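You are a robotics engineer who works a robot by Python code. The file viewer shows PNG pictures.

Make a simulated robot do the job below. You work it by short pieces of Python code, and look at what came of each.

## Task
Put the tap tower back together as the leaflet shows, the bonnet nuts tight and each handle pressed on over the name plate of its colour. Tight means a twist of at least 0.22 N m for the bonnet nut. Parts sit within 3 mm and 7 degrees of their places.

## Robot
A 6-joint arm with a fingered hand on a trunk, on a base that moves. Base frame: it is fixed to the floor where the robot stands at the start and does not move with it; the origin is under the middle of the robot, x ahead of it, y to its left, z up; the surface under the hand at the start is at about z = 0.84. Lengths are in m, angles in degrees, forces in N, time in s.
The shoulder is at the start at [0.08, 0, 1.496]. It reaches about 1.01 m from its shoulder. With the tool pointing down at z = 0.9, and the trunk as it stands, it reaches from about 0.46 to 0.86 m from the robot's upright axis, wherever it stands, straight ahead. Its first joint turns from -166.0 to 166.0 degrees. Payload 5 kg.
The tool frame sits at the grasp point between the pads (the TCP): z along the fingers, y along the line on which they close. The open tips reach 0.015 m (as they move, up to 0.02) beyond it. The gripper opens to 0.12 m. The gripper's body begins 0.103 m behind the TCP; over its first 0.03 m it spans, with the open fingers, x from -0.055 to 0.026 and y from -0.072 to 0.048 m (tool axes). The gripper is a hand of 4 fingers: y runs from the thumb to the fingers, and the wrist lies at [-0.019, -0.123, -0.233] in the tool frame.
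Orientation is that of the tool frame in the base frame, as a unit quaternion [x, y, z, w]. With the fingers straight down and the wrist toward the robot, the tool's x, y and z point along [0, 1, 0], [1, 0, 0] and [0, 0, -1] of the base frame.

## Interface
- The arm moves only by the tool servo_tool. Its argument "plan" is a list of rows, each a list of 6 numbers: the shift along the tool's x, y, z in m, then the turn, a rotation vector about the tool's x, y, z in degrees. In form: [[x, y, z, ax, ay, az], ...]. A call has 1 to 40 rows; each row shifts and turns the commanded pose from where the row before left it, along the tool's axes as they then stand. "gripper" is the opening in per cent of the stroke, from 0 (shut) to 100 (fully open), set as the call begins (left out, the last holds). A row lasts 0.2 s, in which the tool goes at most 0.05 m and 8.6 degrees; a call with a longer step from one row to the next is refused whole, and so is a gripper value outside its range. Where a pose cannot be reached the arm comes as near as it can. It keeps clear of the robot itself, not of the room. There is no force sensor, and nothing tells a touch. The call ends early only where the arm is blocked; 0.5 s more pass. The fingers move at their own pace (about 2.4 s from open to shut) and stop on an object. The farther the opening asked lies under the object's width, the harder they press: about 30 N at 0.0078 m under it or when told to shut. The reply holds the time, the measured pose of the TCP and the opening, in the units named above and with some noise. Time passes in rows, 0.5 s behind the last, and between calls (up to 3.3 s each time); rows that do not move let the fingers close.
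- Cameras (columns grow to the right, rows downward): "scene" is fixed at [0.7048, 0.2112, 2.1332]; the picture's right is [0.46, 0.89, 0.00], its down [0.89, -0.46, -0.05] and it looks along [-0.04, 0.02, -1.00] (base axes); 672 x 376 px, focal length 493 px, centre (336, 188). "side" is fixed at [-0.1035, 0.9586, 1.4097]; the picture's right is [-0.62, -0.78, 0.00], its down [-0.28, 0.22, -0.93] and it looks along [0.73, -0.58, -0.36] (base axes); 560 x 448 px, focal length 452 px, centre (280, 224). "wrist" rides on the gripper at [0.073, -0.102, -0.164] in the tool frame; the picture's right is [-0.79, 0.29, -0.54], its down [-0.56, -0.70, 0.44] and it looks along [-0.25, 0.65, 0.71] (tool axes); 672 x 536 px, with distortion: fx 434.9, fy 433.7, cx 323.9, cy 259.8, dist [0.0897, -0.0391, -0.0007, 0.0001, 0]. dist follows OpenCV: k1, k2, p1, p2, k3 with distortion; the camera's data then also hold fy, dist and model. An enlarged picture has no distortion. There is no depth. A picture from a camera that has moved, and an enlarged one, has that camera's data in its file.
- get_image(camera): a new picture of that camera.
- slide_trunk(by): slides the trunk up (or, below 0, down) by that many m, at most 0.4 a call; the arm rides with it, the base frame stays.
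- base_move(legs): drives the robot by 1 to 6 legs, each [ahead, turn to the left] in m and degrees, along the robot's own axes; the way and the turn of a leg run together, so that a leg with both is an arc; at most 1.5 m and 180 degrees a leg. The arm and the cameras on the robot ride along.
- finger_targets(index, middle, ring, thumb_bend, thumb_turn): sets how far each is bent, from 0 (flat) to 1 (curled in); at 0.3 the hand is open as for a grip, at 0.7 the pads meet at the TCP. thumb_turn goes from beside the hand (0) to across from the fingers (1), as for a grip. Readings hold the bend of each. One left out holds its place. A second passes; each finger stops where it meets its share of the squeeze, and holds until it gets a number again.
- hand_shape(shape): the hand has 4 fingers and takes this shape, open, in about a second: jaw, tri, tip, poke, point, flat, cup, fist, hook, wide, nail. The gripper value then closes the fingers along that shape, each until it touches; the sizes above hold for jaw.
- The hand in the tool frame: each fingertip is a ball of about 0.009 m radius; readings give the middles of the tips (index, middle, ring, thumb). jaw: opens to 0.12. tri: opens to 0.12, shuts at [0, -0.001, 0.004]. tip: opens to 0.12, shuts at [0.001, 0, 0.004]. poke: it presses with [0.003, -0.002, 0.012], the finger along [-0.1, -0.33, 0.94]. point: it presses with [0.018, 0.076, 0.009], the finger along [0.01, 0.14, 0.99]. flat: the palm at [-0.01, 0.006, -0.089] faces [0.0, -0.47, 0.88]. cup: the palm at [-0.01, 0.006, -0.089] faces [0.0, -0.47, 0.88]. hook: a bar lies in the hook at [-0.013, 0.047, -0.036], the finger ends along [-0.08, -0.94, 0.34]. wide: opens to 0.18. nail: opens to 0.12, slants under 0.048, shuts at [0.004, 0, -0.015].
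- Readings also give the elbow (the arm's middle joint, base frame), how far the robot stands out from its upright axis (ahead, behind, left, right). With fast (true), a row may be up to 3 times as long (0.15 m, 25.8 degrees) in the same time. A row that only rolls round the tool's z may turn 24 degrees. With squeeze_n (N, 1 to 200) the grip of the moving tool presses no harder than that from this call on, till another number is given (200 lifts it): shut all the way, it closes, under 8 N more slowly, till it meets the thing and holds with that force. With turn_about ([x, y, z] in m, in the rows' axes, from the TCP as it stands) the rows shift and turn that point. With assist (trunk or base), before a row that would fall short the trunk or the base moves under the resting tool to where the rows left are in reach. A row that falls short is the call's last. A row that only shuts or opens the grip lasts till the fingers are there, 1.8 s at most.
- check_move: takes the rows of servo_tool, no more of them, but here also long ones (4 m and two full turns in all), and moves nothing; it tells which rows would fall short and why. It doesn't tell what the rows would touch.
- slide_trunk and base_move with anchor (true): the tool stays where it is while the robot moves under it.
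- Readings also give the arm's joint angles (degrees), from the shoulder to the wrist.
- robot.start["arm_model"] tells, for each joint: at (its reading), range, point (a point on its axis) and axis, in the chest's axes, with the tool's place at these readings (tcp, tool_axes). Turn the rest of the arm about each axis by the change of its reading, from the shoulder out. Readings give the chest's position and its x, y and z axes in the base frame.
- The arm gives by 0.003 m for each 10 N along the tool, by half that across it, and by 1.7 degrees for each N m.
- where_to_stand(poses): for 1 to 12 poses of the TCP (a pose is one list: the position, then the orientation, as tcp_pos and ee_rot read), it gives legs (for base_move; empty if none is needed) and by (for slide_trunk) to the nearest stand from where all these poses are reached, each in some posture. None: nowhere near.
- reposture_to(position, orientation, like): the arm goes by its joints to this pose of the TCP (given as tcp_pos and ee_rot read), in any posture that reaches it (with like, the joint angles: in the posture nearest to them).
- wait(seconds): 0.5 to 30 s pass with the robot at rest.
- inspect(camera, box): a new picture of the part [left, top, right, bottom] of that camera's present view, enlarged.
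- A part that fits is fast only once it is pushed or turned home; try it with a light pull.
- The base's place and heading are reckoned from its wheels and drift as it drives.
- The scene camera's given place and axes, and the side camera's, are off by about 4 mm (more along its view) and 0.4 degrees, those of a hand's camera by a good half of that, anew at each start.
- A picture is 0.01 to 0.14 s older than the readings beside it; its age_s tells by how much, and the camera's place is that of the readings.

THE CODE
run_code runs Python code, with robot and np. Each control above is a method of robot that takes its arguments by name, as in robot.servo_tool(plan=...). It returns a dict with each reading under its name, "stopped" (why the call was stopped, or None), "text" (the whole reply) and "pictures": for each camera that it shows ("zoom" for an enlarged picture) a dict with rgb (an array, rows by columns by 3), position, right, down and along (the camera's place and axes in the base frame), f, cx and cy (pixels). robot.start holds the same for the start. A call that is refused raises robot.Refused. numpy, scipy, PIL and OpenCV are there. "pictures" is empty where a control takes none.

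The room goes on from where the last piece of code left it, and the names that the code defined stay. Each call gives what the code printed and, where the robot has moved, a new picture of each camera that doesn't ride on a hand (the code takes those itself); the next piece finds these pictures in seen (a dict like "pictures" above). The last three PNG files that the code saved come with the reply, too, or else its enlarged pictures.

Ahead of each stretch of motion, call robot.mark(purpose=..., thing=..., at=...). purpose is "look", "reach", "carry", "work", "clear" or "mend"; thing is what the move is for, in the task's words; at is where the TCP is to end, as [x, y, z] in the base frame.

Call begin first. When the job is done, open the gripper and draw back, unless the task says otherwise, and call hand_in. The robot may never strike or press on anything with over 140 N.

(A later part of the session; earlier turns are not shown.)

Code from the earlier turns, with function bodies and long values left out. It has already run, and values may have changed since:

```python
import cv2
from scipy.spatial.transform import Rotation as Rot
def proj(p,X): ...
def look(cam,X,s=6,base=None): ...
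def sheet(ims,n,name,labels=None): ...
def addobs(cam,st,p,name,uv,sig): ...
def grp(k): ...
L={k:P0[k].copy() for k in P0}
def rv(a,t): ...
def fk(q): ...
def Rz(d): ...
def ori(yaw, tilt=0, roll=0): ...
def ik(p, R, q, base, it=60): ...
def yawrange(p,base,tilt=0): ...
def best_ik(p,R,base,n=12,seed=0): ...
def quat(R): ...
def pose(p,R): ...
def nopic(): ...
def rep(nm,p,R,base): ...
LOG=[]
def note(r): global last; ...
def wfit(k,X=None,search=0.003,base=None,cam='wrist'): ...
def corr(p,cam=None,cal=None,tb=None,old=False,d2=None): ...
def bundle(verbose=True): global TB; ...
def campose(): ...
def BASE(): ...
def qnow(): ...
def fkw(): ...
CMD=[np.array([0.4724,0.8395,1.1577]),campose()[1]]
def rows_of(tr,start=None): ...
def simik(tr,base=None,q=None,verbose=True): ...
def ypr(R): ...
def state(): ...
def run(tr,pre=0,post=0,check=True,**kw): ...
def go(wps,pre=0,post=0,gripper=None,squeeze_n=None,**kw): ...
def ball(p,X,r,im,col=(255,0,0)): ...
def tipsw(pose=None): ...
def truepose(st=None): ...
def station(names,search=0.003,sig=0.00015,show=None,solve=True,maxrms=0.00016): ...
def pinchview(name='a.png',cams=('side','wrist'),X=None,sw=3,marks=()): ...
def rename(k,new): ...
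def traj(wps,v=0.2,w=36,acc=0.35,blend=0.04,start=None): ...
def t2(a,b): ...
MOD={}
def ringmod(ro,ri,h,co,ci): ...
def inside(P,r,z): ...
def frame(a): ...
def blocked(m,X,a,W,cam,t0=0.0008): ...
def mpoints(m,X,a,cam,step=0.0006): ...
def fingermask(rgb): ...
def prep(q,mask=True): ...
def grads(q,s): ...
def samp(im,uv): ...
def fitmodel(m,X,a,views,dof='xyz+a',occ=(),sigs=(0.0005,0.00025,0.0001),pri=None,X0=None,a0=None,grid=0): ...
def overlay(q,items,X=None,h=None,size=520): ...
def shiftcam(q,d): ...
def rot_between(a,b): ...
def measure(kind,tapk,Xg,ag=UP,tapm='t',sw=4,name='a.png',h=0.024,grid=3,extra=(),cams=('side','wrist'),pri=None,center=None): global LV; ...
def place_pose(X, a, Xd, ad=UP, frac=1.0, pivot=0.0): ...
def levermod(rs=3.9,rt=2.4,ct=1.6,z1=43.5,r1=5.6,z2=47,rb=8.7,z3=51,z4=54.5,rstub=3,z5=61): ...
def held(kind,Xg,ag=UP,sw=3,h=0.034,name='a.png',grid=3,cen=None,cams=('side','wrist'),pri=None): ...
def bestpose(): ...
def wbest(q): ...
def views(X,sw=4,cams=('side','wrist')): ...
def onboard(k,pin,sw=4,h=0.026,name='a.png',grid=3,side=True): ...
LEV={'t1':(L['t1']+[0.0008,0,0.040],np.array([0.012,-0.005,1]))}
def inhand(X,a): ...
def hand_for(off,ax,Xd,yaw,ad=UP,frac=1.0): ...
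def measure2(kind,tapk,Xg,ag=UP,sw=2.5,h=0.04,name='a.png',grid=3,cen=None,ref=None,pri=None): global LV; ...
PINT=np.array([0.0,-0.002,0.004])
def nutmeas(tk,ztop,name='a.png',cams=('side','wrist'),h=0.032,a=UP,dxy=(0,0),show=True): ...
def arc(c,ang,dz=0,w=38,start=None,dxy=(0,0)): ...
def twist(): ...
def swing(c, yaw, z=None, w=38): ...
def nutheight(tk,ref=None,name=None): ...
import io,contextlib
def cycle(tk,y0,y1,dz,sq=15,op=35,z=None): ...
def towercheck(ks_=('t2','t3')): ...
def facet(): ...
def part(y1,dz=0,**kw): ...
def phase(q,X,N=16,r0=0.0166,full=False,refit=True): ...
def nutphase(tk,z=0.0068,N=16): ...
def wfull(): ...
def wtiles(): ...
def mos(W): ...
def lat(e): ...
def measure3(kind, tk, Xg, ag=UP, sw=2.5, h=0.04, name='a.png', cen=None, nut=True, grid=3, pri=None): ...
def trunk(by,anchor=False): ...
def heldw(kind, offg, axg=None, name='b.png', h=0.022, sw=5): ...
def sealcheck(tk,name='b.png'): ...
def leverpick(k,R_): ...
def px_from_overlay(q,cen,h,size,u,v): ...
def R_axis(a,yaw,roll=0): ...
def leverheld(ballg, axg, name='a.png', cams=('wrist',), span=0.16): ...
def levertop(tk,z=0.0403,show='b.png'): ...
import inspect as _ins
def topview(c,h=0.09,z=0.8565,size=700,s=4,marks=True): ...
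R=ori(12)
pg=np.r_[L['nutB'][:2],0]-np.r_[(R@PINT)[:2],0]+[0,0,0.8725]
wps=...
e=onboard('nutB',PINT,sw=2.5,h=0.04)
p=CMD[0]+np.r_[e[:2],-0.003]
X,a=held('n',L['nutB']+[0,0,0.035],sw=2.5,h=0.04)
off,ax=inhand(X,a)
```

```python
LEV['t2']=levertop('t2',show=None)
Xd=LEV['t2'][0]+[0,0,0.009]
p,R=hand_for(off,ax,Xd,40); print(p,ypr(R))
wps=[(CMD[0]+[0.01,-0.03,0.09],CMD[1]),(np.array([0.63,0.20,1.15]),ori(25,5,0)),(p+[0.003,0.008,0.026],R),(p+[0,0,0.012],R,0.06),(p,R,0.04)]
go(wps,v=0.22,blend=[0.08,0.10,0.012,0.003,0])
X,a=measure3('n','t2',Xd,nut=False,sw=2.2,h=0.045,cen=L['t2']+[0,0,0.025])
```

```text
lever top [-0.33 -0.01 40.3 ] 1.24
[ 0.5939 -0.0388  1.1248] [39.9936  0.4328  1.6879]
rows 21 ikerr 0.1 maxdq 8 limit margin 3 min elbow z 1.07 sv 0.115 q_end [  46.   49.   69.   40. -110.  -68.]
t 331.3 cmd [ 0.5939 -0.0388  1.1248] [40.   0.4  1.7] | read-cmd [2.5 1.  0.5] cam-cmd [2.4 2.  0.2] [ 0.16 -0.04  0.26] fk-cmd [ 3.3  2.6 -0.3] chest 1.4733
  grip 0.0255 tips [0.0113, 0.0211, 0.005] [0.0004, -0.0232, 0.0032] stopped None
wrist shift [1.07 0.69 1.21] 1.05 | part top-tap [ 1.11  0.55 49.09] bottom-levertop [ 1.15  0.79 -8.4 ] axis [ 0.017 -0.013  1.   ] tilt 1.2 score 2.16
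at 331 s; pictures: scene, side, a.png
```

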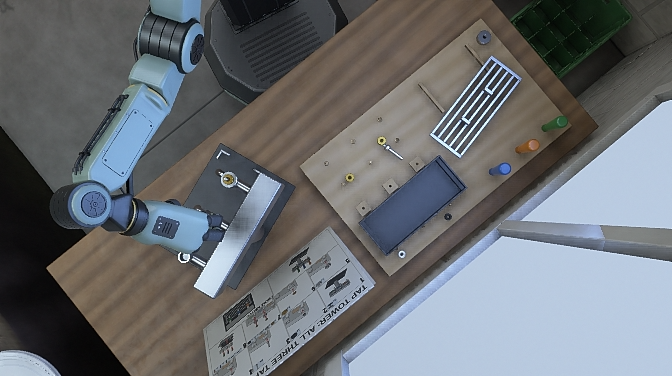

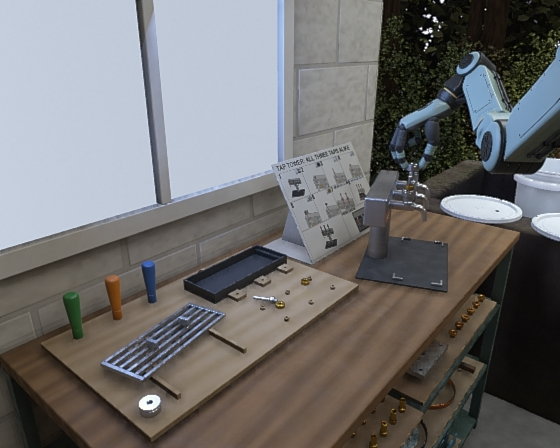

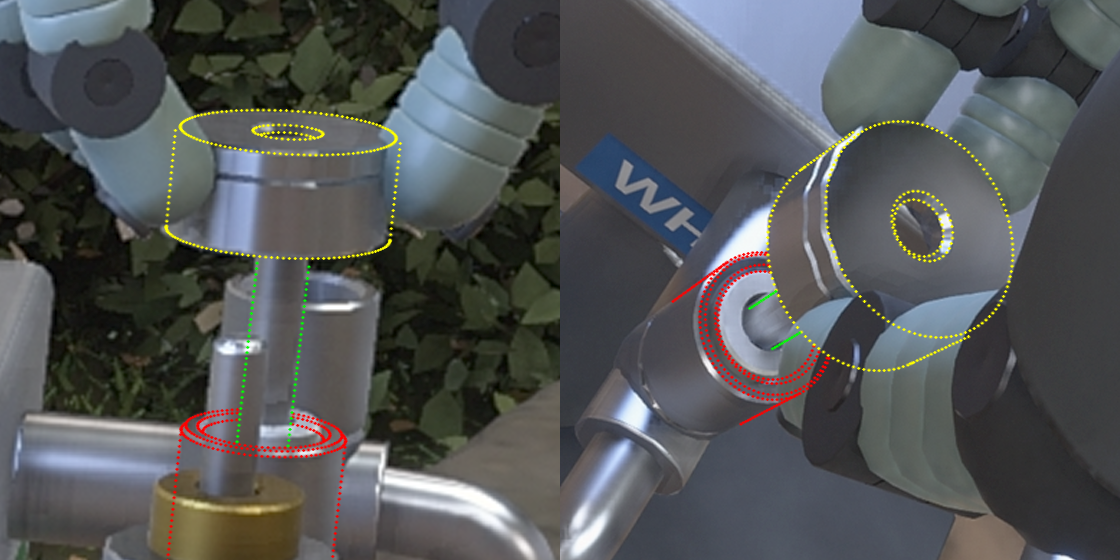

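```python
d=LEV['t2'][0]-X
p1=CMD[0]+[d[0],d[1],-0.001]; p2=p1+[0,0,-0.012]
go([(p1,CMD[1],0.02),(p2,CMD[1],0.02)],blend=0.0005)
X,a=measure3('n','t2',L['t2']+[0,0,0.036],nut=False,sw=2.2,h=0.04,cen=L['t2']+[0,0,0.02]); print(last['chest axes'][0])
```

```text
rows 4 ikerr 0.0 maxdq 1 limit margin 5 min elbow z 1.23 sv 0.114 q_end [  46.   48.   68.   40. -109.  -69.]
t 332.4 cmd [ 0.5925 -0.0394  1.1118] [40.   0.4  1.7] | read-cmd [ 2.   1.9 -1.6] cam-cmd [ 1.8  2.5 -1.4] [0.12 0.14 0.46] fk-cmd [ 2.4  2.1 -0.9] chest 1.4733
  grip 0.026 tips [0.0108, 0.0206, 0.0035] [0.0004, -0.0232, 0.0032] stopped None
wrist shift [0.52 2.95 1.5 ] 0.87 | part top-tap [-0.26 -0.69 34.46] bottom-levertop [  0.19  -0.45 -23.04] axis [-0.007 -0.014  1.   ] tilt 0.9 score 1.65
[0.9999, 0.011, -0.0001]
at 332 s; pictures: scene, side, a.png
```

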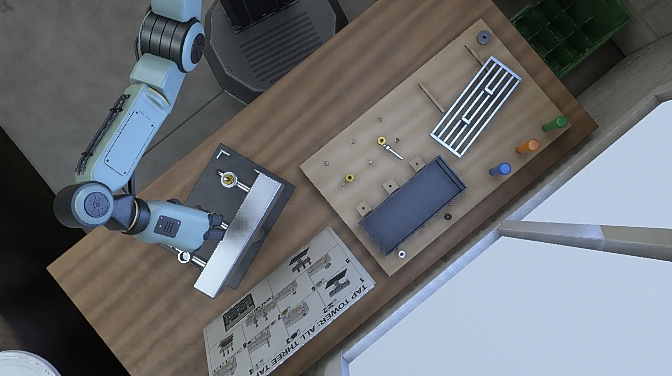

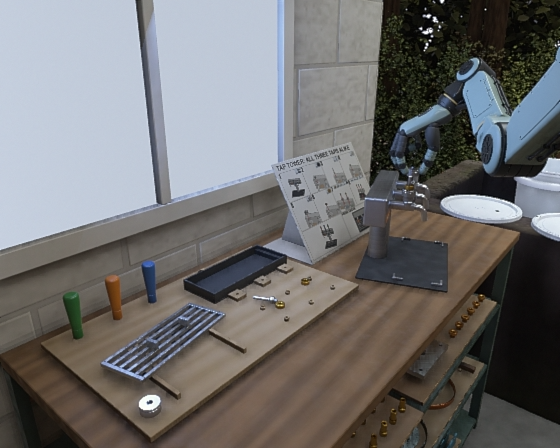

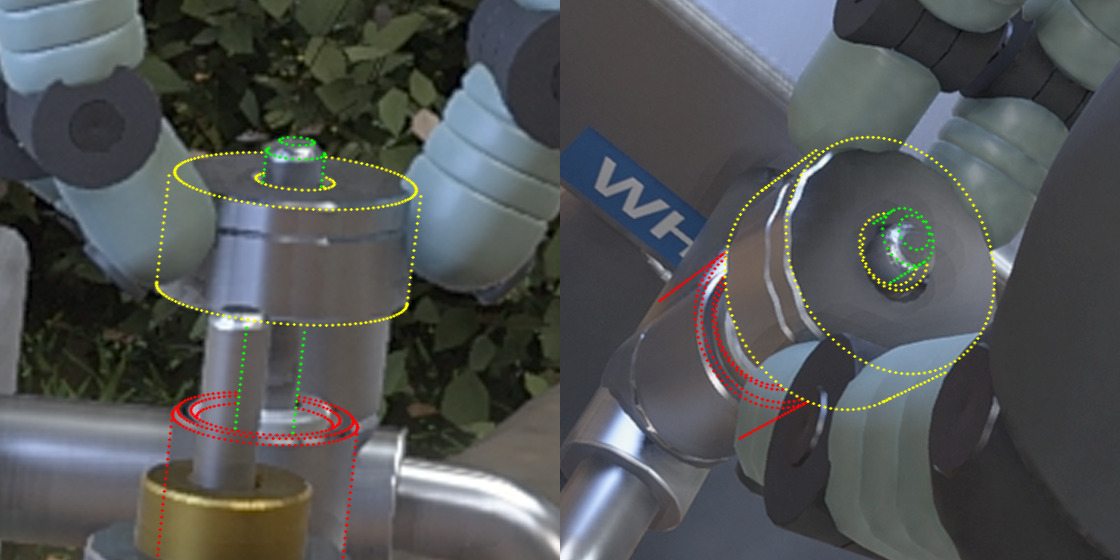

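```python
go([(CMD[0]+[0,0.0002,-0.0195],CMD[1])],v=0.03)
X,a,Y=nutmeas('t2',0.015); print(last['chest axes'][0])
q=qnow()
for yaw in list(range(40,90,10)):
    q,e_,ps,s=ik(np.r_[L['t2'][:2],1.085],ori(yaw),q,BASE()); print(yaw,np.degrees(q).round(),round(e_*1e3,1),round(s,3),ps[2].round(2))
q=qnow()
for yaw in list(range(20,-131,-10)):
    q,e_,ps,s=ik(np.r_[L['t2'][:2],1.085],ori(yaw),q,BASE())
    if yaw<-80: print(yaw,np.degrees(q).round(),round(e_*1e3,1),round(s,3),ps[2].round(2))
```

```text
rows 4 ikerr 0.0 maxdq 1 limit margin 6 min elbow z 1.22 sv 0.112 q_end [  46.   47.   67.   40. -107.  -71.]
t 333.7 cmd [ 0.5925 -0.0392  1.0923] [40.   0.4  1.7] | read-cmd [ 2.6  2.6 -1.2] cam-cmd [ 1.9  1.4 -1.7] [0.02 0.02 0.36] fk-cmd [ 2.6  1.8 -0.2] chest 1.4733
  grip 0.026 tips [0.0108, 0.0206, 0.0035] [0.0004, -0.0232, 0.0032] stopped None
nut top [-2.27 -0.11 16.34] axis [0.017 0.011 1.   ] score 1.5 | side only [ 0.5   0.34 16.48]
[0.9999, 0.011, -0.0002]
40 [  46.   46.   68.   39. -106.  -71.] 0.0 0.115 [0.28 0.1  1.22]
50 [  45.   49.   61.   39. -109.  -81.] 0.0 0.1 [0.3  0.09 1.24]
60 [  45.   53.   53.   39. -111.  -91.] 0.0 0.084 [0.31 0.08 1.26]
70 [  44.   58.   44.   37. -113. -102.] 0.1 0.065 [0.32 0.07 1.29]
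80 [  43.   63.   32.   34. -113. -114.] 0.0 0.041 [0.34 0.07 1.32]
-90 [  25.   35.   89.  -34. -103.   51.] 0.0 0.157 [0.3  0.21 1.16]
-100 [  24.   38.   84.  -38. -107.   60.] 0.0 0.147 [0.31 0.21 1.17]
-110 [  24.   40.   78.  -40. -111.   69.] 0.0 0.136 [0.33 0.21 1.19]
-120 [  24.   44.   72.  -41. -114.   79.] 0.0 0.123 [0.34 0.2  1.2 ]
-130 [  24.   47.   65.  -41. -115.   89.] 19.9 0.109 [0.36 0.2  1.22]
at 334 s; pictures: scene, side, a.png
```

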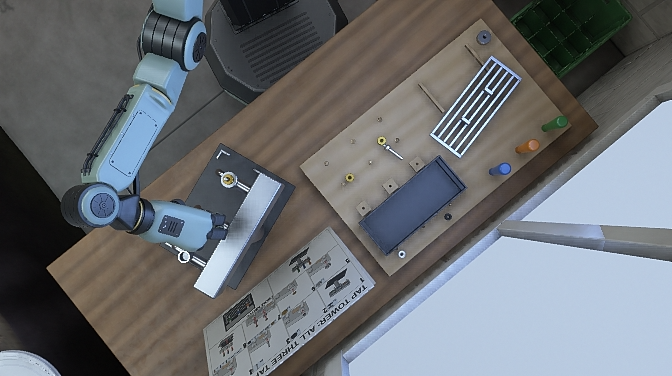

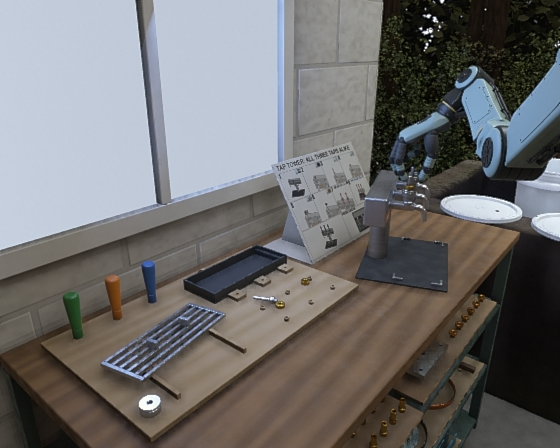

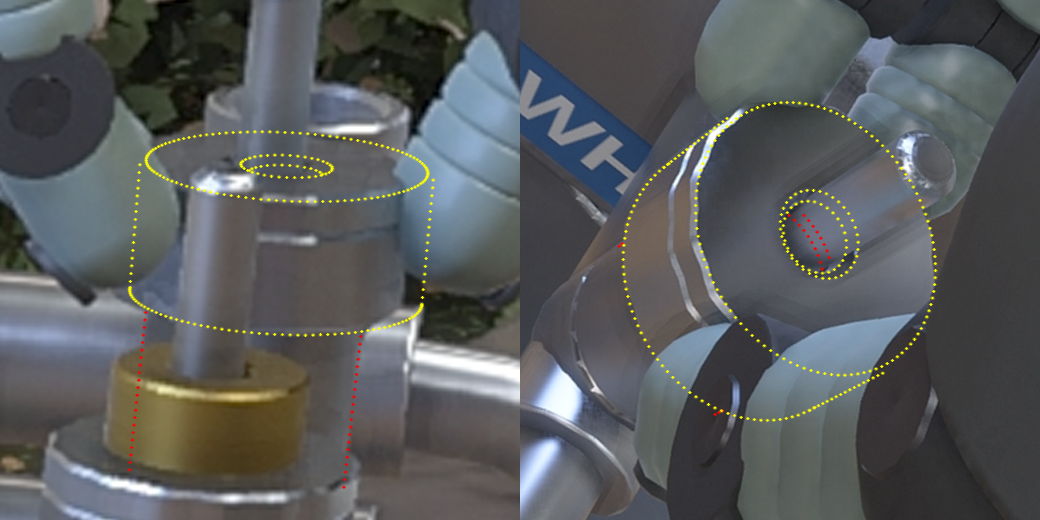

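```python
go([(CMD[0]+[-0.0003,-0.0002,-0.005],CMD[1])],v=0.015)
X,a,Y=nutmeas('t2',0.0113); print(last['chest axes'][0]); 
im=nutheight('t2'); sheet([im],1,'b.png')
```

```text
rows 2 ikerr 0.0 maxdq 0 limit margin 8 min elbow z 1.22 sv 0.111 q_end [  46.   47.   67.   39. -107.  -71.]
t 334.7 cmd [ 0.5922 -0.0394  1.0873] [40.   0.4  1.7] | read-cmd [1.9 2.1 0.3] cam-cmd [ 2.9  2.3 -1.5] [0.05 0.02 0.43] fk-cmd [ 2.8  2.3 -0.8] chest 1.4733
  grip 0.026 tips [0.0108, 0.0206, 0.0035] [0.0004, -0.0232, 0.0032] stopped None
nut top [-0.41  0.44  8.52] axis [0.01  0.018 1.   ] score 1.47 | side only [-0.26 -0.18  8.25]
[0.9999, 0.011, -0.0003]
  nut edge height 11.10 mm (strength 21, cols 89)
at 335 s; pictures: scene, side, a.png, b.png
```

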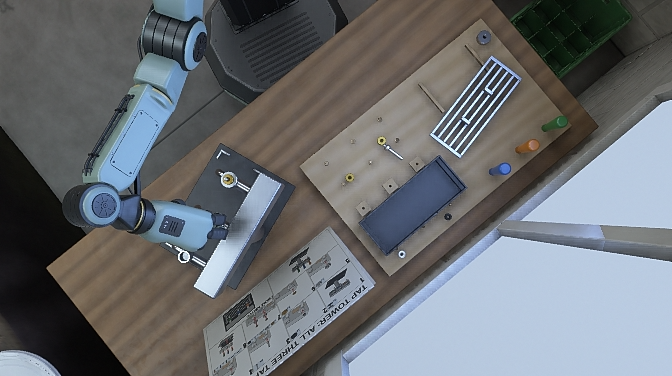

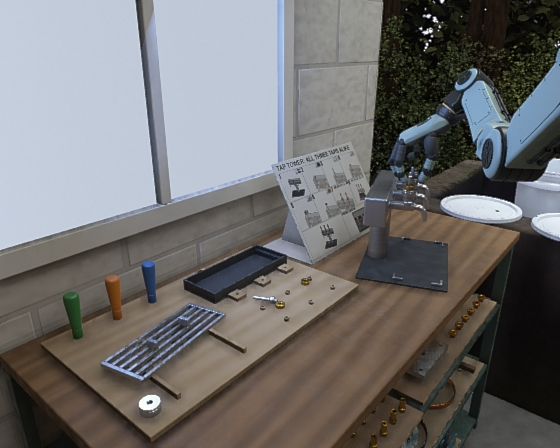

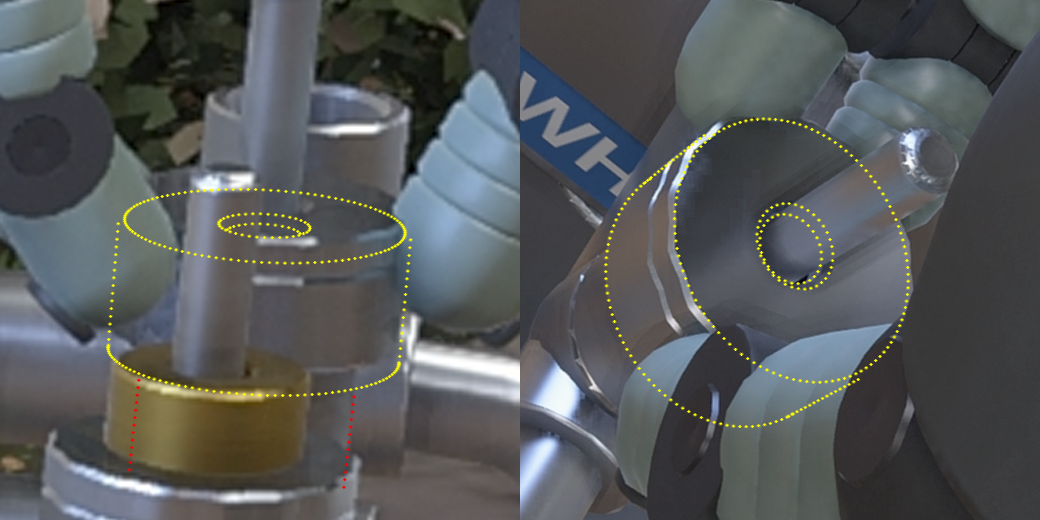

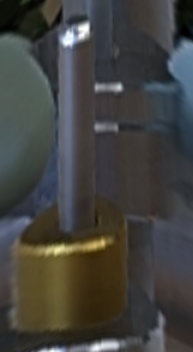

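```python
robot.mark(purpose='work',thing='bonnet nut',at=(L['t2']+[0,0,0.006]).tolist())
c=CMD[0]+CMD[1]@np.array([0.0003,0.001,0.004]); print(c)
tr=arc(c,-145,dz=-0.0013,dxy=(0.0012,0.0005))
r=run(tr); print(last['chest axes'][0],last['fingertips'],twist())
p,R=bestpose(); print('true-cmd',(p-CMD[0])*1e3,'nut axis in tool',R.T@(L['t2']+[0,0,0.007]-p))
NH=[nutheight('t2')]; towercheck(('t1',)) if 0 else None
sheet(NH,1,'b.png')
```

```text
[ 0.5927 -0.0384  1.0833]
rows 22 ikerr 0.0 maxdq 7 limit margin 7 min elbow z 1.13 sv 0.115 q_end [  24.   38.   83.  -39. -108.   65.]
t 339.4 cmd [ 0.5938 -0.0368  1.086 ] [-105.     0.4    1.7] | read-cmd [ 2.2  0.1 -0.4] cam-cmd [ 3.1 -0.4 -0.4] [-0.38 -0.25  0.26] fk-cmd [ 3.1 -0.6  1.3] chest 1.4739
  grip 0.0255 tips [0.0105, 0.0206, 0.005] [0.0004, -0.0232, 0.0032] stopped None
[0.9999, 0.0109, -0.0006] [[0.0105, 0.0206, 0.005], [-0.0114, 0.0224, 0.0038], [-0.0333, -0.0052, -0.0779], [0.0004, -0.0232, 0.0032]] [-0.3448 -0.2302  0.1765]
true-cmd [ 2.8369 -0.2996  0.2976] nut axis in tool [-0.0012  0.001   0.0032]
  nut edge height 10.50 mm (strength 5, cols 89)
at 339 s; pictures: scene, side, b.png
```

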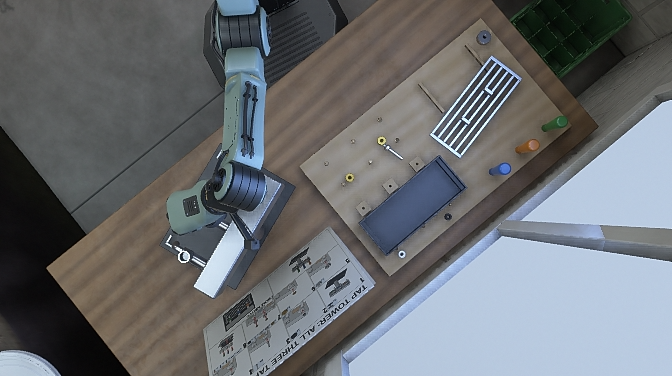

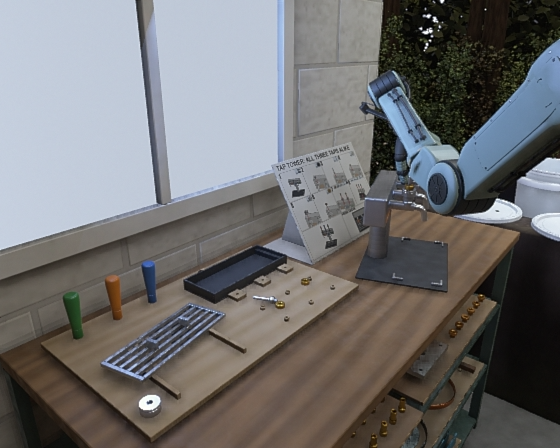

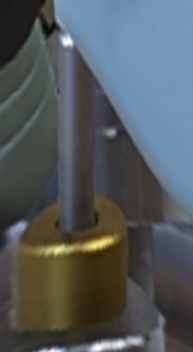

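```python
CN=np.r_[L['t2'][:2]-[0.0025,0.0008],1.082]
NH=[]
for i in range(3):
    d,tw=cycle('t2',58,-112,-0.0007)
    print('   ',last['chest position'],last['joint angles'])
sheet(NH,len(NH),'b.png')
```

```text
nut edge height 10.50 mm (strength 34, cols 105)
t 352.4 stop None [0.9999, 0.011, -0.0007] tips [0.012, 0.0217, 0.0041] [-0.0122, 0.0213, 0.0039] [0.0001, -0.0241, 0.003] twist [ 0.33 -0.28  0.31] [0.19 0.12 0.15] true-cmd [ 3.3  0.9 -0.4]
  nut edge height 9.80 mm (strength 56, cols 90)
    [-0.021, 0.3222, 1.4736] [23.7, 41.0, 0.0, 77.3, -40.2, -111.7, 71.1]
  nut edge height 9.80 mm (strength 49, cols 102)
t 365.3 stop None [0.9999, 0.0108, -0.0005] tips [0.012, 0.0211, 0.0049] [-0.0109, 0.0203, 0.005] [0.0002, -0.0242, 0.0046] twist [ 0.18 -0.09  0.33] [0.09 0.02 0.09] true-cmd [ 1.9  1.1 -1. ]
  nut edge height 9.10 mm (strength 27, cols 91)
    [-0.0224, 0.3236, 1.4729] [23.7, 40.9, 0.0, 77.3, -40.3, -111.6, 71.3]
  nut edge height 9.10 mm (strength 25, cols 101)
t 378.4 stop None [0.9999, 0.011, -0.001] tips [0.0121, 0.0205, 0.005] [-0.0108, 0.0228, 0.0036] [0.0002, -0.0233, 0.0036] twist [ 0.18 -0.07  0.32] [-0.07 -0.11 -0.07] true-cmd [3.4 0.8 1.2]
  nut edge height 8.40 mm (strength 48, cols 89)
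    [-0.0203, 0.3223, 1.4728] [23.7, 40.9, 0.0, 77.4, -40.3, -111.6, 71.5]
at 378 s; pictures: scene, side, b.png
```

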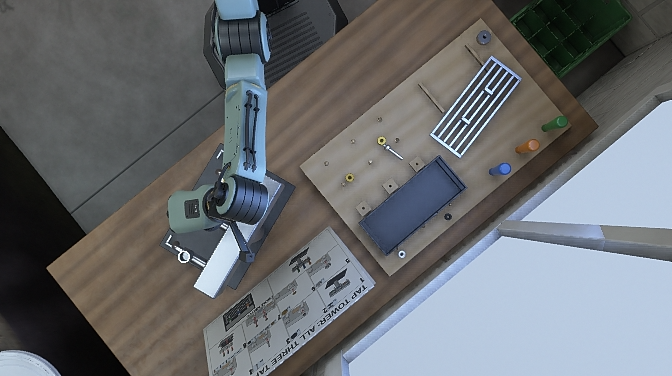

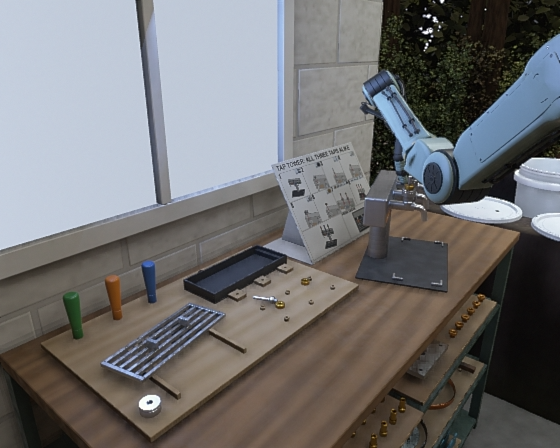

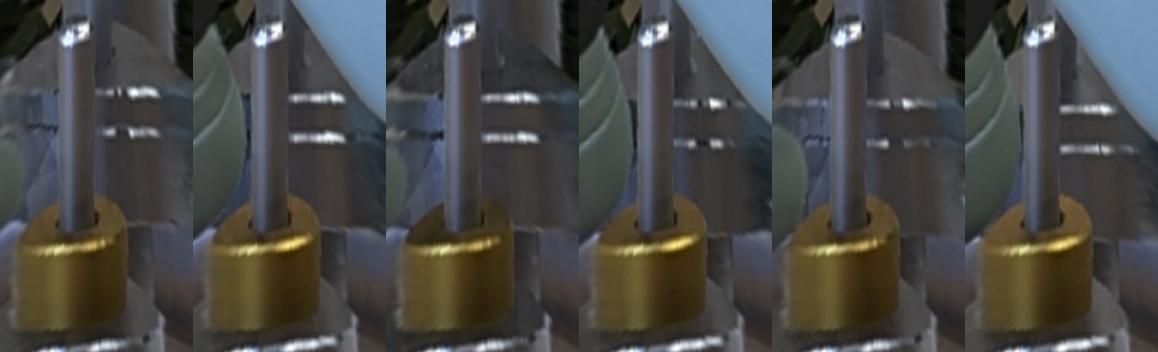

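```python
CN[0]+=0.0008
NH=[]
for i in range(2):
    d,tw=cycle('t2',58,-112,-0.0007)
    print('   ',last['chest position'],last['joint angles'])
sheet(NH,len(NH),'b.png')
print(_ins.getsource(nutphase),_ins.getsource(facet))
```

```text
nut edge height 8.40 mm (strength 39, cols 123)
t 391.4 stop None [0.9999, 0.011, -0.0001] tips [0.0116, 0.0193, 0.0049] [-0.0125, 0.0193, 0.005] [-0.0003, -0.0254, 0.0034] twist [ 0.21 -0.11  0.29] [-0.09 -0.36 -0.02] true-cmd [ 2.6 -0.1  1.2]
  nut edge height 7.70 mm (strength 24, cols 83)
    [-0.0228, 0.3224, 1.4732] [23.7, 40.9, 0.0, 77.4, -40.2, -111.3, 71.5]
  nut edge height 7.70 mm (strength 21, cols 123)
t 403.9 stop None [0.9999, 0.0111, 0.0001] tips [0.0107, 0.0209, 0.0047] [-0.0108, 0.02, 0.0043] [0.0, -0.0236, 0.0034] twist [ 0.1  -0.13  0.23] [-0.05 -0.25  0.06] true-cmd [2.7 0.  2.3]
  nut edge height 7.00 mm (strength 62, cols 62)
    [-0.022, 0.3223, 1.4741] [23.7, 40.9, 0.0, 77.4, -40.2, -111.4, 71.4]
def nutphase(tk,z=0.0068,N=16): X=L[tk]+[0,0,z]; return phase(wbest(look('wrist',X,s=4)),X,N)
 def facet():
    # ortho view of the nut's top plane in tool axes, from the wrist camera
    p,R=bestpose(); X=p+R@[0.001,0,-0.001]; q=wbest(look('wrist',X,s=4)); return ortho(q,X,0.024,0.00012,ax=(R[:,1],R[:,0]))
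at 404 s; pictures: scene, side, b.png
```

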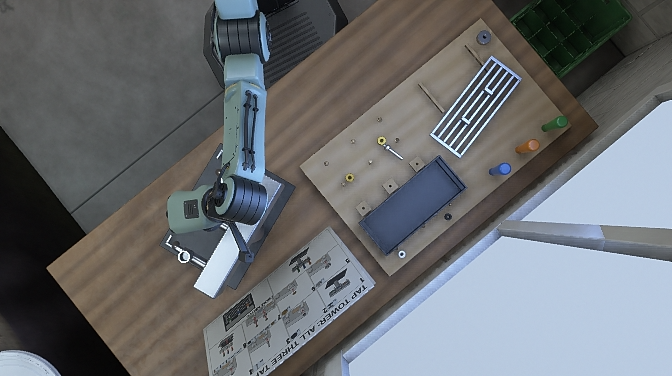

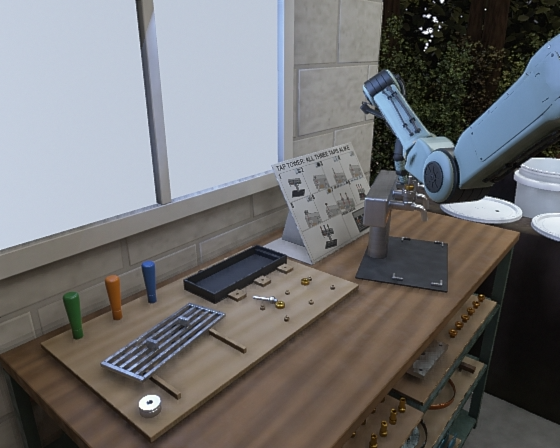

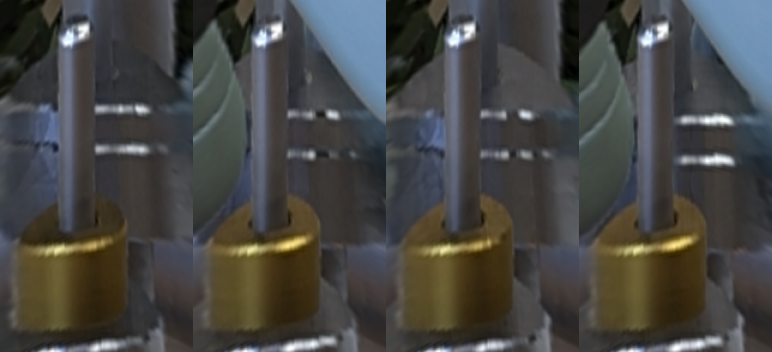

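```python
with contextlib.redirect_stdout(io.StringIO()) as o: r=run(swing(CN,58),pre=1,gripper=35)
print(r['stopped'],twist(),nutphase('t2')); NH=[nutheight('t2')]; FA=[facet()]
part(-55,-0.0004,pre=1,gripper=0,squeeze_n=30); print(nutphase('t2')); NH.append(nutheight('t2')); FA.append(facet())
sheet(FA,len(FA),'a.png')
```

```text
None [ 0.2048 -0.0941  0.622 ] (np.float64(13.5), 88.22)
  nut edge height 7.00 mm (strength 46, cols 123)
yaw -55 t 415.2 stop None [0.9999, 0.0109, 0.0002] grip 0.0217 tips [0.0112, 0.0198, 0.0058] [-0.0126, 0.0163, 0.0041] [-0.0004, -0.0245, 0.0034] twist [ 0.24 -0.13  0.37] true-cmd [ 0.5 -1.4  2.3]
(np.float64(15.5), 62.43)
  nut edge height 6.60 mm (strength 26, cols 56)
at 415 s; pictures: scene, side, a.png
```

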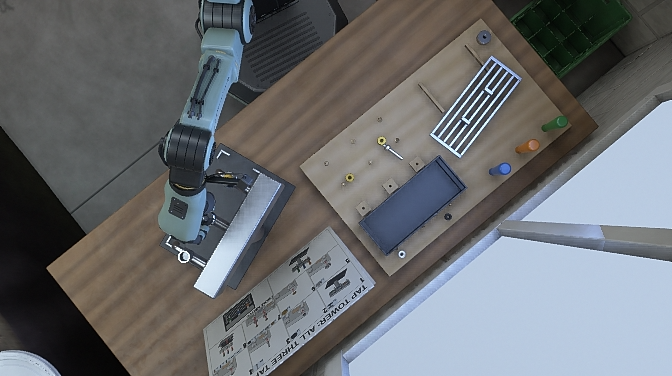

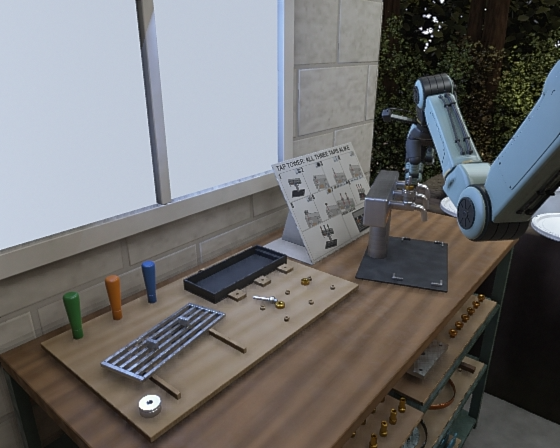

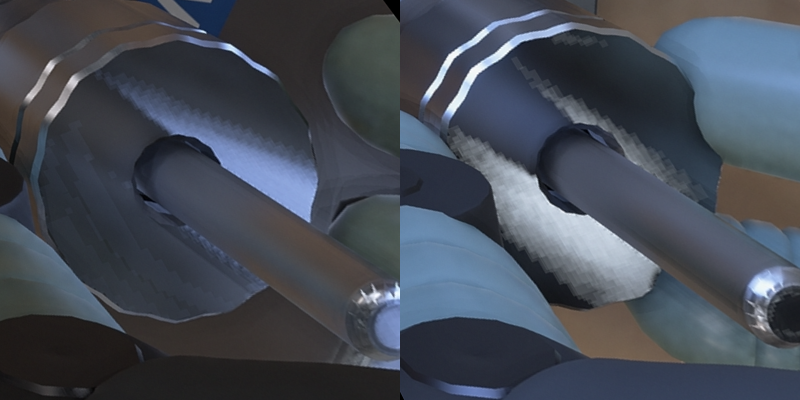

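```python
ph=15.5; y=-55
for y1 in (-73,-91):
    part(y1,-0.00005); p2=nutphase('t2'); moved=(ph-p2[0])%22.5; print('nut moved',moved,'of',y-y1,p2); ph=p2[0]; y=y1; nutheight('t2'); FA.append(facet())
    if moved<12 or moved>21.5: break
sheet(FA[-3:],3,'a.png')
```

```text
yaw -73 t 416.6 stop None [0.9999, 0.0109, 0.0006] grip 0.0204 tips [0.0133, 0.0185, 0.0056] [-0.0119, 0.0169, 0.004] [-0.0019, -0.0244, 0.0028] twist [-0.13 -0.07  0.11] true-cmd [-0.8 -0.8  2. ]
nut moved 13.0 of 18 (np.float64(2.5), 60.1)
  nut edge height 9.60 mm (strength 3, cols 86)
yaw -91 t 418.0 stop None [0.9999, 0.011, 0.0007] grip 0.0212 tips [0.0098, 0.0205, 0.0059] [-0.0119, 0.0169, 0.004] [-0.0004, -0.025, 0.0029] twist [-0.09 -0.16  0.32] true-cmd [-1.3 -0.6  1.9]
nut moved 20.5 of 18 (np.float64(4.5), 54.85)
  nut edge height 6.50 mm (strength 9, cols 47)
at 418 s; pictures: scene, side, a.png
```

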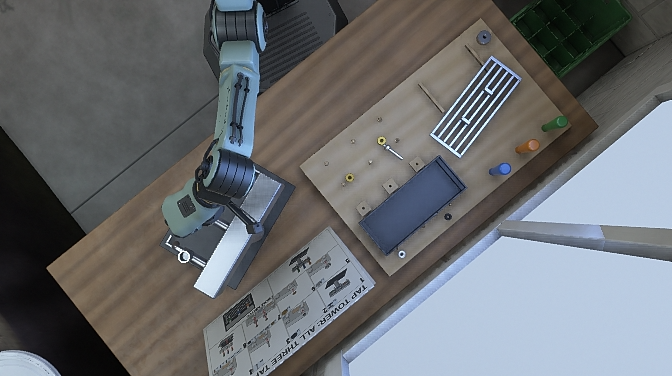

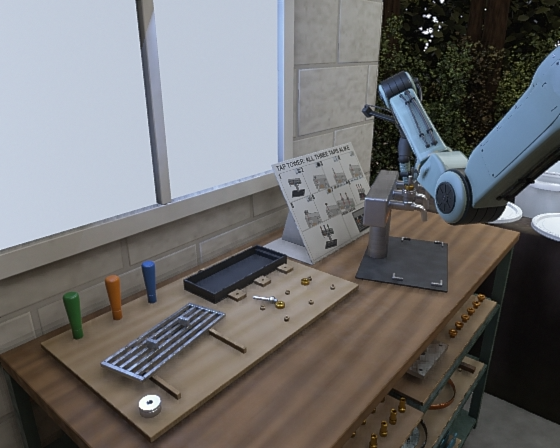

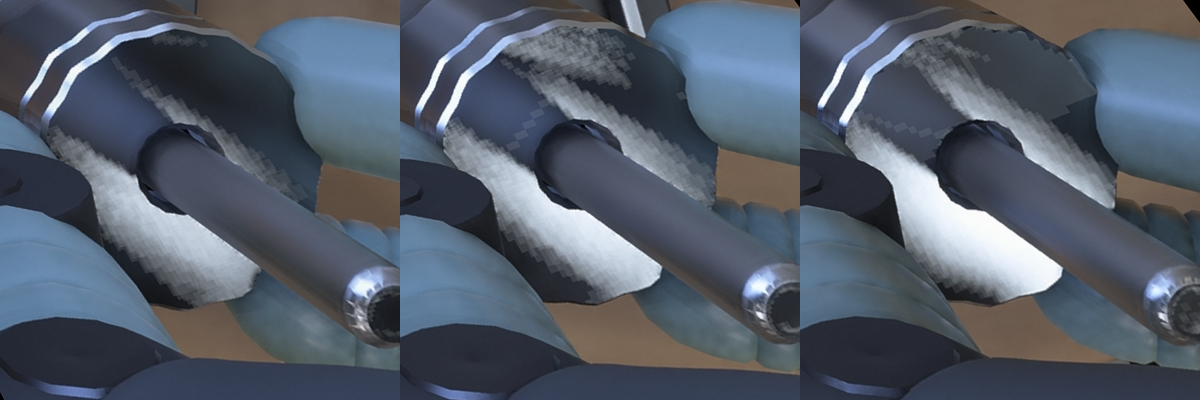

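```python
print([nutphase('t2') for _ in range(2)])
part(-102,0); p2=[nutphase('t2') for _ in range(2)]; print(p2); nutheight('t2'); FA.append(facet())
sheet(FA[-3:],3,'a.png')
```

```text
[(np.float64(4.5), 56.05), (np.float64(4.5), 53.89)]
yaw -102 t 419.0 stop None [0.9999, 0.0111, 0.0004] grip 0.0217 tips [0.0115, 0.0194, 0.0046] [-0.0109, 0.018, 0.0044] [0.0028, -0.0249, 0.0024] twist [-0.22 -0.07  0.82] true-cmd [ 1.2 -0.3  2.4]
[(np.float64(2.5), 70.02), (np.float64(2.5), 70.65)]
  nut edge height 6.40 mm (strength 16, cols 89)
at 419 s; pictures: scene, side, a.png
```

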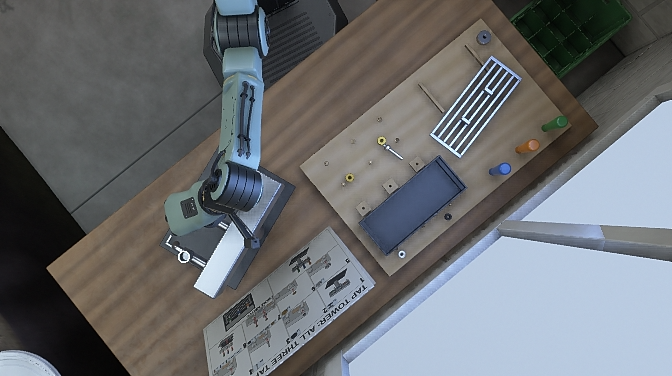

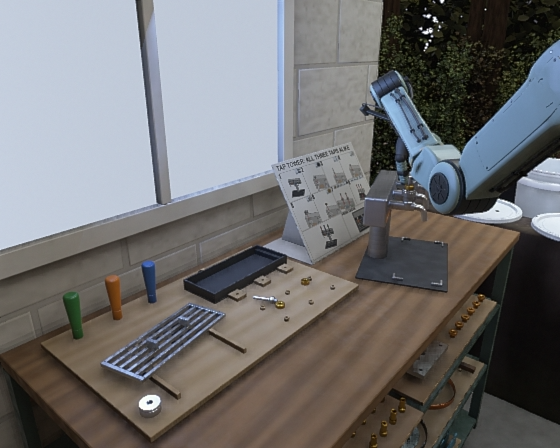

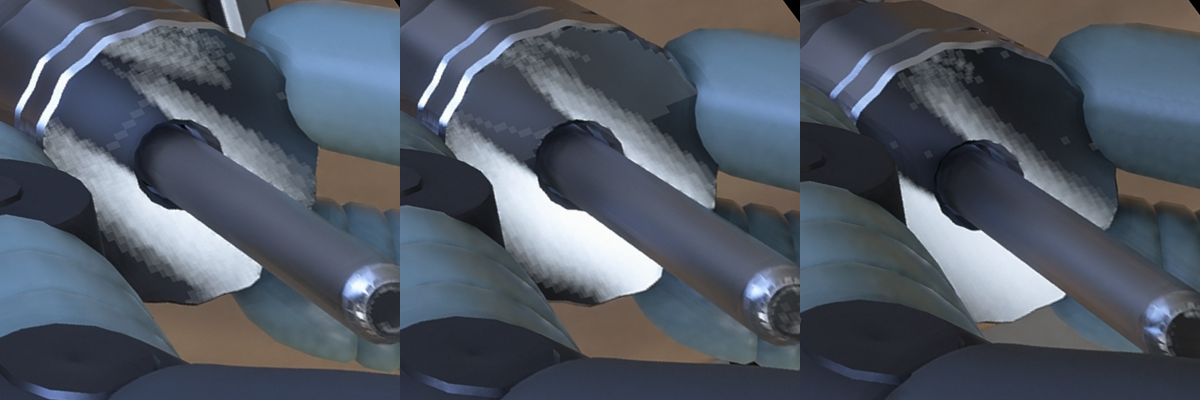

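```python
part(-108,0); p2=[nutphase('t2') for _ in range(2)]; print(p2); nutheight('t2'); FA.append(facet())
print([np.degrees(Rot.from_matrix(f()[1]@CMD[1].T).as_rotvec()).round(2) for f in (campose,fkw,lambda:(0,Rot.from_quat(last['ee_rot']).as_matrix()))])
sheet(FA[-2:],2,'a.png')
```

```text
yaw -108 t 419.7 stop None [0.9999, 0.011, 0.0] grip 0.0217 tips [0.0116, 0.019, 0.0049] [-0.0108, 0.019, 0.005] [0.0019, -0.0239, 0.0024] twist [-0.04 -0.15  0.92] true-cmd [1.6 0.  2. ]
[(np.float64(1.5), 62.71), (np.float64(1.5), 62.8)]
  nut edge height 6.45 mm (strength 14, cols 51)
[array([-0.05, -0.18,  0.97]), array([-0.06, -0.14,  0.91]), array([-0.02, -0.11,  0.86])]
at 420 s; pictures: scene, side, a.png
```

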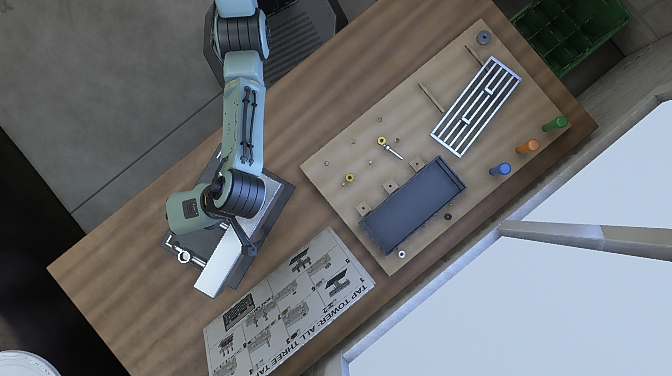

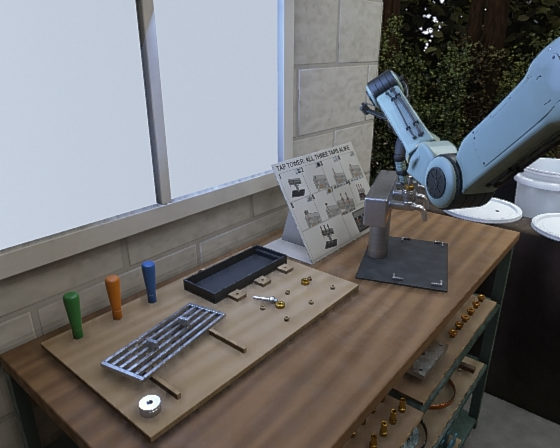

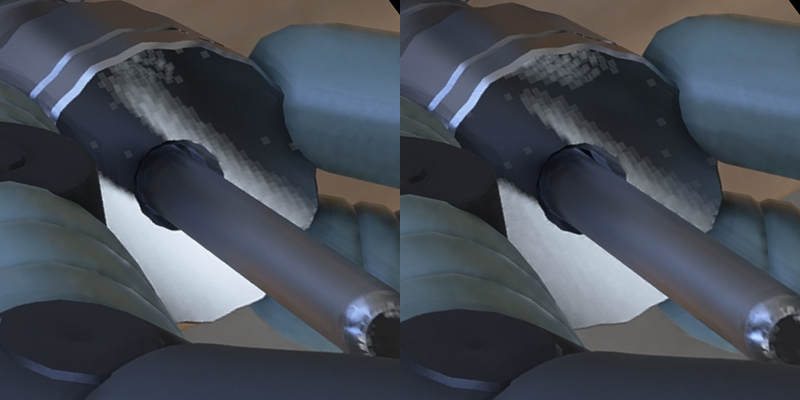

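```python
robot.mark(purpose='clear',thing='bonnet nut',at=(CMD[0]+[0,0,0.06]).tolist())
run([],post=1,gripper=35); print(twist(),nutphase('t2'))
for l in LOG:
    if 'cmd' in l and 205<l['t']<240: print(l['t'],l['shape'],l['cmd'][0],ypr(l['cmd'][1]).round(1),l['grip_width'],l['fingertips'][0],l['fingertips'][3])
print(MOD['c']['P'])
sheet([topview(L['cB'],h=0.07,z=0.866,size=500,s=5)],1,'a.png')
```

```text
t 421.4 cmd [ 0.5926 -0.0386  1.082 ] [-108.   -0.    0.] | read-cmd [4.4 1.3 0.7] cam-cmd [3.1 1.1 2.1] [ 0.16 -0.23  0.63] fk-cmd [2.7 1.8 2.3] chest 1.4724
  grip 0.0414 tips [0.0111, 0.03, 0.0049] [0.0013, -0.0319, 0.0038] stopped None
[ 0.1515 -0.2603  0.5084] (np.float64(4.0), 80.33)
208.6 tri [0.6787 0.2301 0.9169] [-10.  -0.   2.] 0.0431 [0.0107, 0.0304, 0.0057] [0.0012, -0.0322, 0.0025]
212.1 nail [0.6781 0.2294 0.8512] [-10.  -0.   2.] 0.032 [0.003, 0.0253, -0.015] [0.0037, -0.027, -0.0166]
212.8 nail [0.6772 0.2292 0.8482] [-10.  -0.   2.] 0.032 [0.003, 0.0253, -0.015] [0.0037, -0.027, -0.0166]
214.3 nail [0.6772 0.2292 0.8482] [-10.  -0.   2.] 0.0168 [0.005, 0.0161, -0.015] [0.0025, -0.0209, -0.0159]
215.7 nail [0.6772 0.2292 0.8782] [-10.  -0.   2.] 0.016 [0.0032, 0.016, -0.0152] [0.0029, -0.0194, -0.0167]
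219.4 nail [0.5459 0.0383 1.1147] [ 0. -0.  2.] 0.0155 [0.0043, 0.0156, -0.0148] [0.0043, -0.0199, -0.0163]
221.0 nail [0.5444 0.0389 1.1026] [-0.  -3.1  1.5] 0.016 [0.0043, 0.0156, -0.0148] [0.0024, -0.0191, -0.0157]
222.7 nail [0.5435 0.0379 1.0751] [-0.  -3.1  1.5] 0.0161 [0.0036, 0.016, -0.0153] [0.0024, -0.0191, -0.0157]
223.2 nail [0.5435 0.0379 1.0735] [-0.  -3.1  1.5] 0.0161 [0.0036, 0.016, -0.0153] [0.0024, -0.0191, -0.0157]
224.7 nail [0.5435 0.0379 1.0735] [-0.  -3.1  1.5] 0.0323 [0.0028, 0.0254, -0.0155] [0.0035, -0.025, -0.0163]
229.4 nail [0.7478 0.6348 1.0412] [-48.  -0.  12.] 0.0274 [0.0043, 0.0234, -0.0151] [0.0031, -0.0239, -0.0158]
232.8 nail [0.7469 0.6334 0.8545] [-48.  -0.  12.] 0.0274 [0.0043, 0.0234, -0.0151] [0.0031, -0.0239, -0.0158]
233.5 nail [0.7457 0.6318 0.8503] [-48.  -0.  12.] 0.0274 [0.0043, 0.0234, -0.0151] [0.0031, -0.0239, -0.0158]
234.8 nail [0.7457 0.6318 0.8503] [-48.  -0.  12.] 0.0112 [0.0046, 0.0134, -0.0152] [0.0039, -0.0177, -0.0171]
236.2 nail [0.7457 0.6318 0.8803] [-48.  -0.  12.] 0.0094 [0.0049, 0.011, -0.0143] [0.0022, -0.0179, -0.0174]
[[ 0.005   0.    ]
 [ 0.0103  0.    ]
 [ 0.011  -0.0007]
 [ 0.011  -0.0093]
 [ 0.0103 -0.01  ]
 [ 0.005  -0.01  ]
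 [ 0.0043 -0.0093]
 [ 0.0043 -0.0007]]
at 421 s; pictures: scene, side, a.png
```

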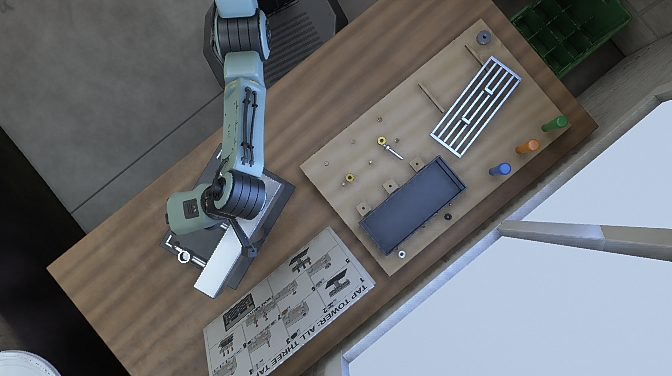

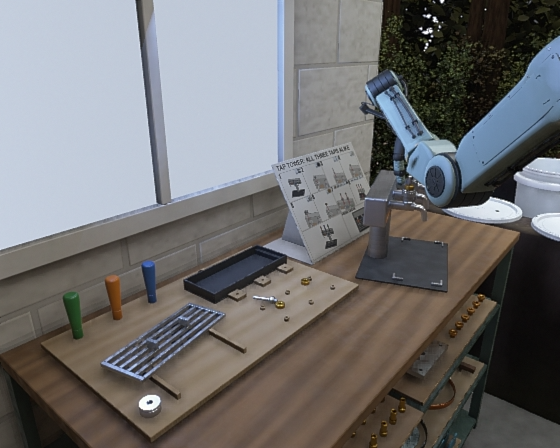

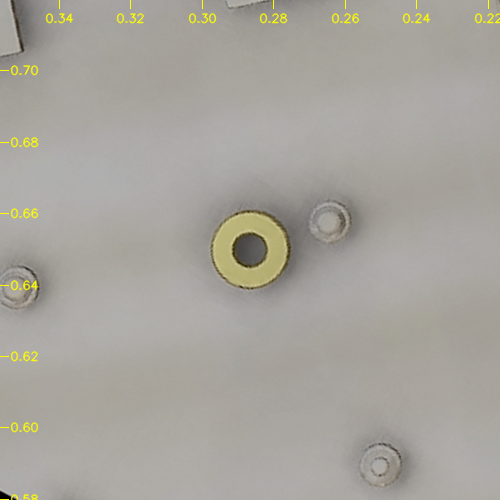

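```python
def qerr(l):
    a=np.array(l['chest axes']); c=l['chest position']; b=(B0[0],B0[1],B0[2],c[2])
    j=np.array(l['joint angles']); q=np.radians(j[[0,1,3,4,5,6]]); q2=q
    for _ in range(3): q2,e_,ps,s=ik(l['cmd'][0],l['cmd'][1],q2,b)
    return np.degrees(q-q2)
B0=(-0.022,0.323,0.63)
for l in LOG:
    if l.get('shape')=='tri' and 'cmd' in l and (176<l['t']<206 or l['t']>380): print(l['t'],round(ypr(l['cmd'][1])[0]),l['grip_width'],qerr(l).round(2),l['bend'],l['fingertips'][0][0],l['fingertips'][1][0],l['fingertips'][3][0])
```

```text
176.1 48 0.0429 [-0.04  0.23  0.04 -0.13  0.01 -0.05] [0.56, 0.56, 0.95, 0.56, 1.0] 0.0118 -0.0115 -0.0001
181.6 -100 0.025 [ 0.05  0.2  -0.07 -0.19  0.18 -0.  ] [0.63, 0.64, 1.0, 0.6, 1.0] 0.0116 -0.0128 -0.0011
187.6 48 0.0425 [-0.04  0.46 -0.4  -0.01 -0.25  0.  ] [0.56, 0.56, 0.95, 0.56, 1.0] 0.0119 -0.0118 0.0004
189.1 48 0.0261 [-0.04  0.46 -0.3  -0.01 -0.25  0.2 ] [0.62, 0.63, 0.98, 0.6, 1.0] 0.0118 -0.0115 0.0003
191.9 -25 0.0248 [ 0.12  0.38 -0.11  0.27 -0.33  0.18] [0.62, 0.63, 1.0, 0.6, 1.0] 0.0114 -0.0126 -0.0008
193.9 -65 0.0247 [-0.06  0.22  0.    0.08  0.08 -0.26] [0.63, 0.63, 1.0, 0.6, 1.0] 0.0114 -0.012 -0.0018
195.8 -100 0.025 [ 0.15  0.53 -0.23  0.19  0.02 -0.65] [0.63, 0.62, 1.0, 0.6, 1.0] 0.0119 -0.0119 -0.0014
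199.5 -45 0.0421 [ 0.01  0.23  0.05  0.17 -0.15 -0.21] [0.56, 0.56, 0.95, 0.56, 1.0] 0.0113 -0.0117 -0.0005
200.6 -45 0.0289 [ 0.01  0.43 -0.05  0.17 -0.24 -0.11] [0.62, 0.61, 0.95, 0.59, 1.0] 0.0109 -0.0116 0.0006
202.0 -63 0.0245 [-0.03  0.31 -0.08  0.01 -0.11 -0.35] [0.64, 0.63, 1.0, 0.6, 1.0] 0.0114 -0.0122 -0.0036
203.4 -81 0.0235 [ 0.12 -0.04  0.23  0.03  0.07 -0.59] [0.62, 0.66, 1.0, 0.6, 1.0] 0.012 -0.0122 -0.0013
204.9 -81 0.0436 [ 0.02  0.23 -0.01  0.04  0.03 -0.25] [0.56, 0.56, 0.95, 0.54, 1.0] 0.0107 -0.0115 0.0012
385.0 58 0.041 [-0.18  0.56 -0.87  0.16  0.23 -0.23] [0.56, 0.56, 0.95, 0.56, 1.0] 0.0115 -0.0108 0.0001
391.4 -112 0.025 [-0.11  0.28 -0.23  0.11  0.22  0.29] [0.63, 0.63, 1.0, 0.59, 1.0] 0.0116 -0.0125 -0.0003
397.7 58 0.0445 [-0.18  0.5  -0.66  0.09  0.12 -0.13] [0.56, 0.56, 0.95, 0.55, 1.0] 0.011 -0.0123 0.0003
403.9 -112 0.025 [-0.11  0.38 -0.12  0.06 -0.03  0.05] [0.62, 0.63, 1.0, 0.6, 1.0] 0.0107 -0.0108 0.0
410.6 58 0.0413 [-0.18  0.83 -1.4   0.11  0.15 -0.57] [0.56, 0.56, 0.95, 0.56, 1.0] 0.0122 -0.0108 -0.0003
415.2 -55 0.0217 [ 0.29  0.43 -0.1   0.58 -0.16 -0.4 ] [0.62, 0.66, 1.0, 0.59, 1.0] 0.0112 -0.0126 -0.0004
416.6 -73 0.0204 [ 0.08  0.18 -0.03  0.02  0.05 -0.23] [0.62, 0.65, 1.0, 0.59, 1.0] 0.0133 -0.0119 -0.0019
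418.0 -91 0.0212 [ 0.04  0.05  0.19  0.09  0.08 -0.34] [0.62, 0.65, 1.0, 0.59, 1.0] 0.0098 -0.0119 -0.0004
419.0 -102 0.0217 [-0.08  0.15  0.03 -0.    0.4  -0.6 ] [0.63, 0.64, 1.0, 0.59, 1.0] 0.0115 -0.0109 0.0028
419.7 -108 0.0217 [ 0.01 -0.    0.19  0.23  0.48 -0.68] [0.63, 0.63, 1.0, 0.59, 1.0] 0.0116 -0.0108 0.0019
421.4 -108 0.0414 [-0.09  0.3  -0.1   0.32  0.17 -0.19] [0.56, 0.56, 0.95, 0.57, 1.0] 0.0111 -0.0109 0.0013
at 421 s; pictures: none, as the robot has not moved
```

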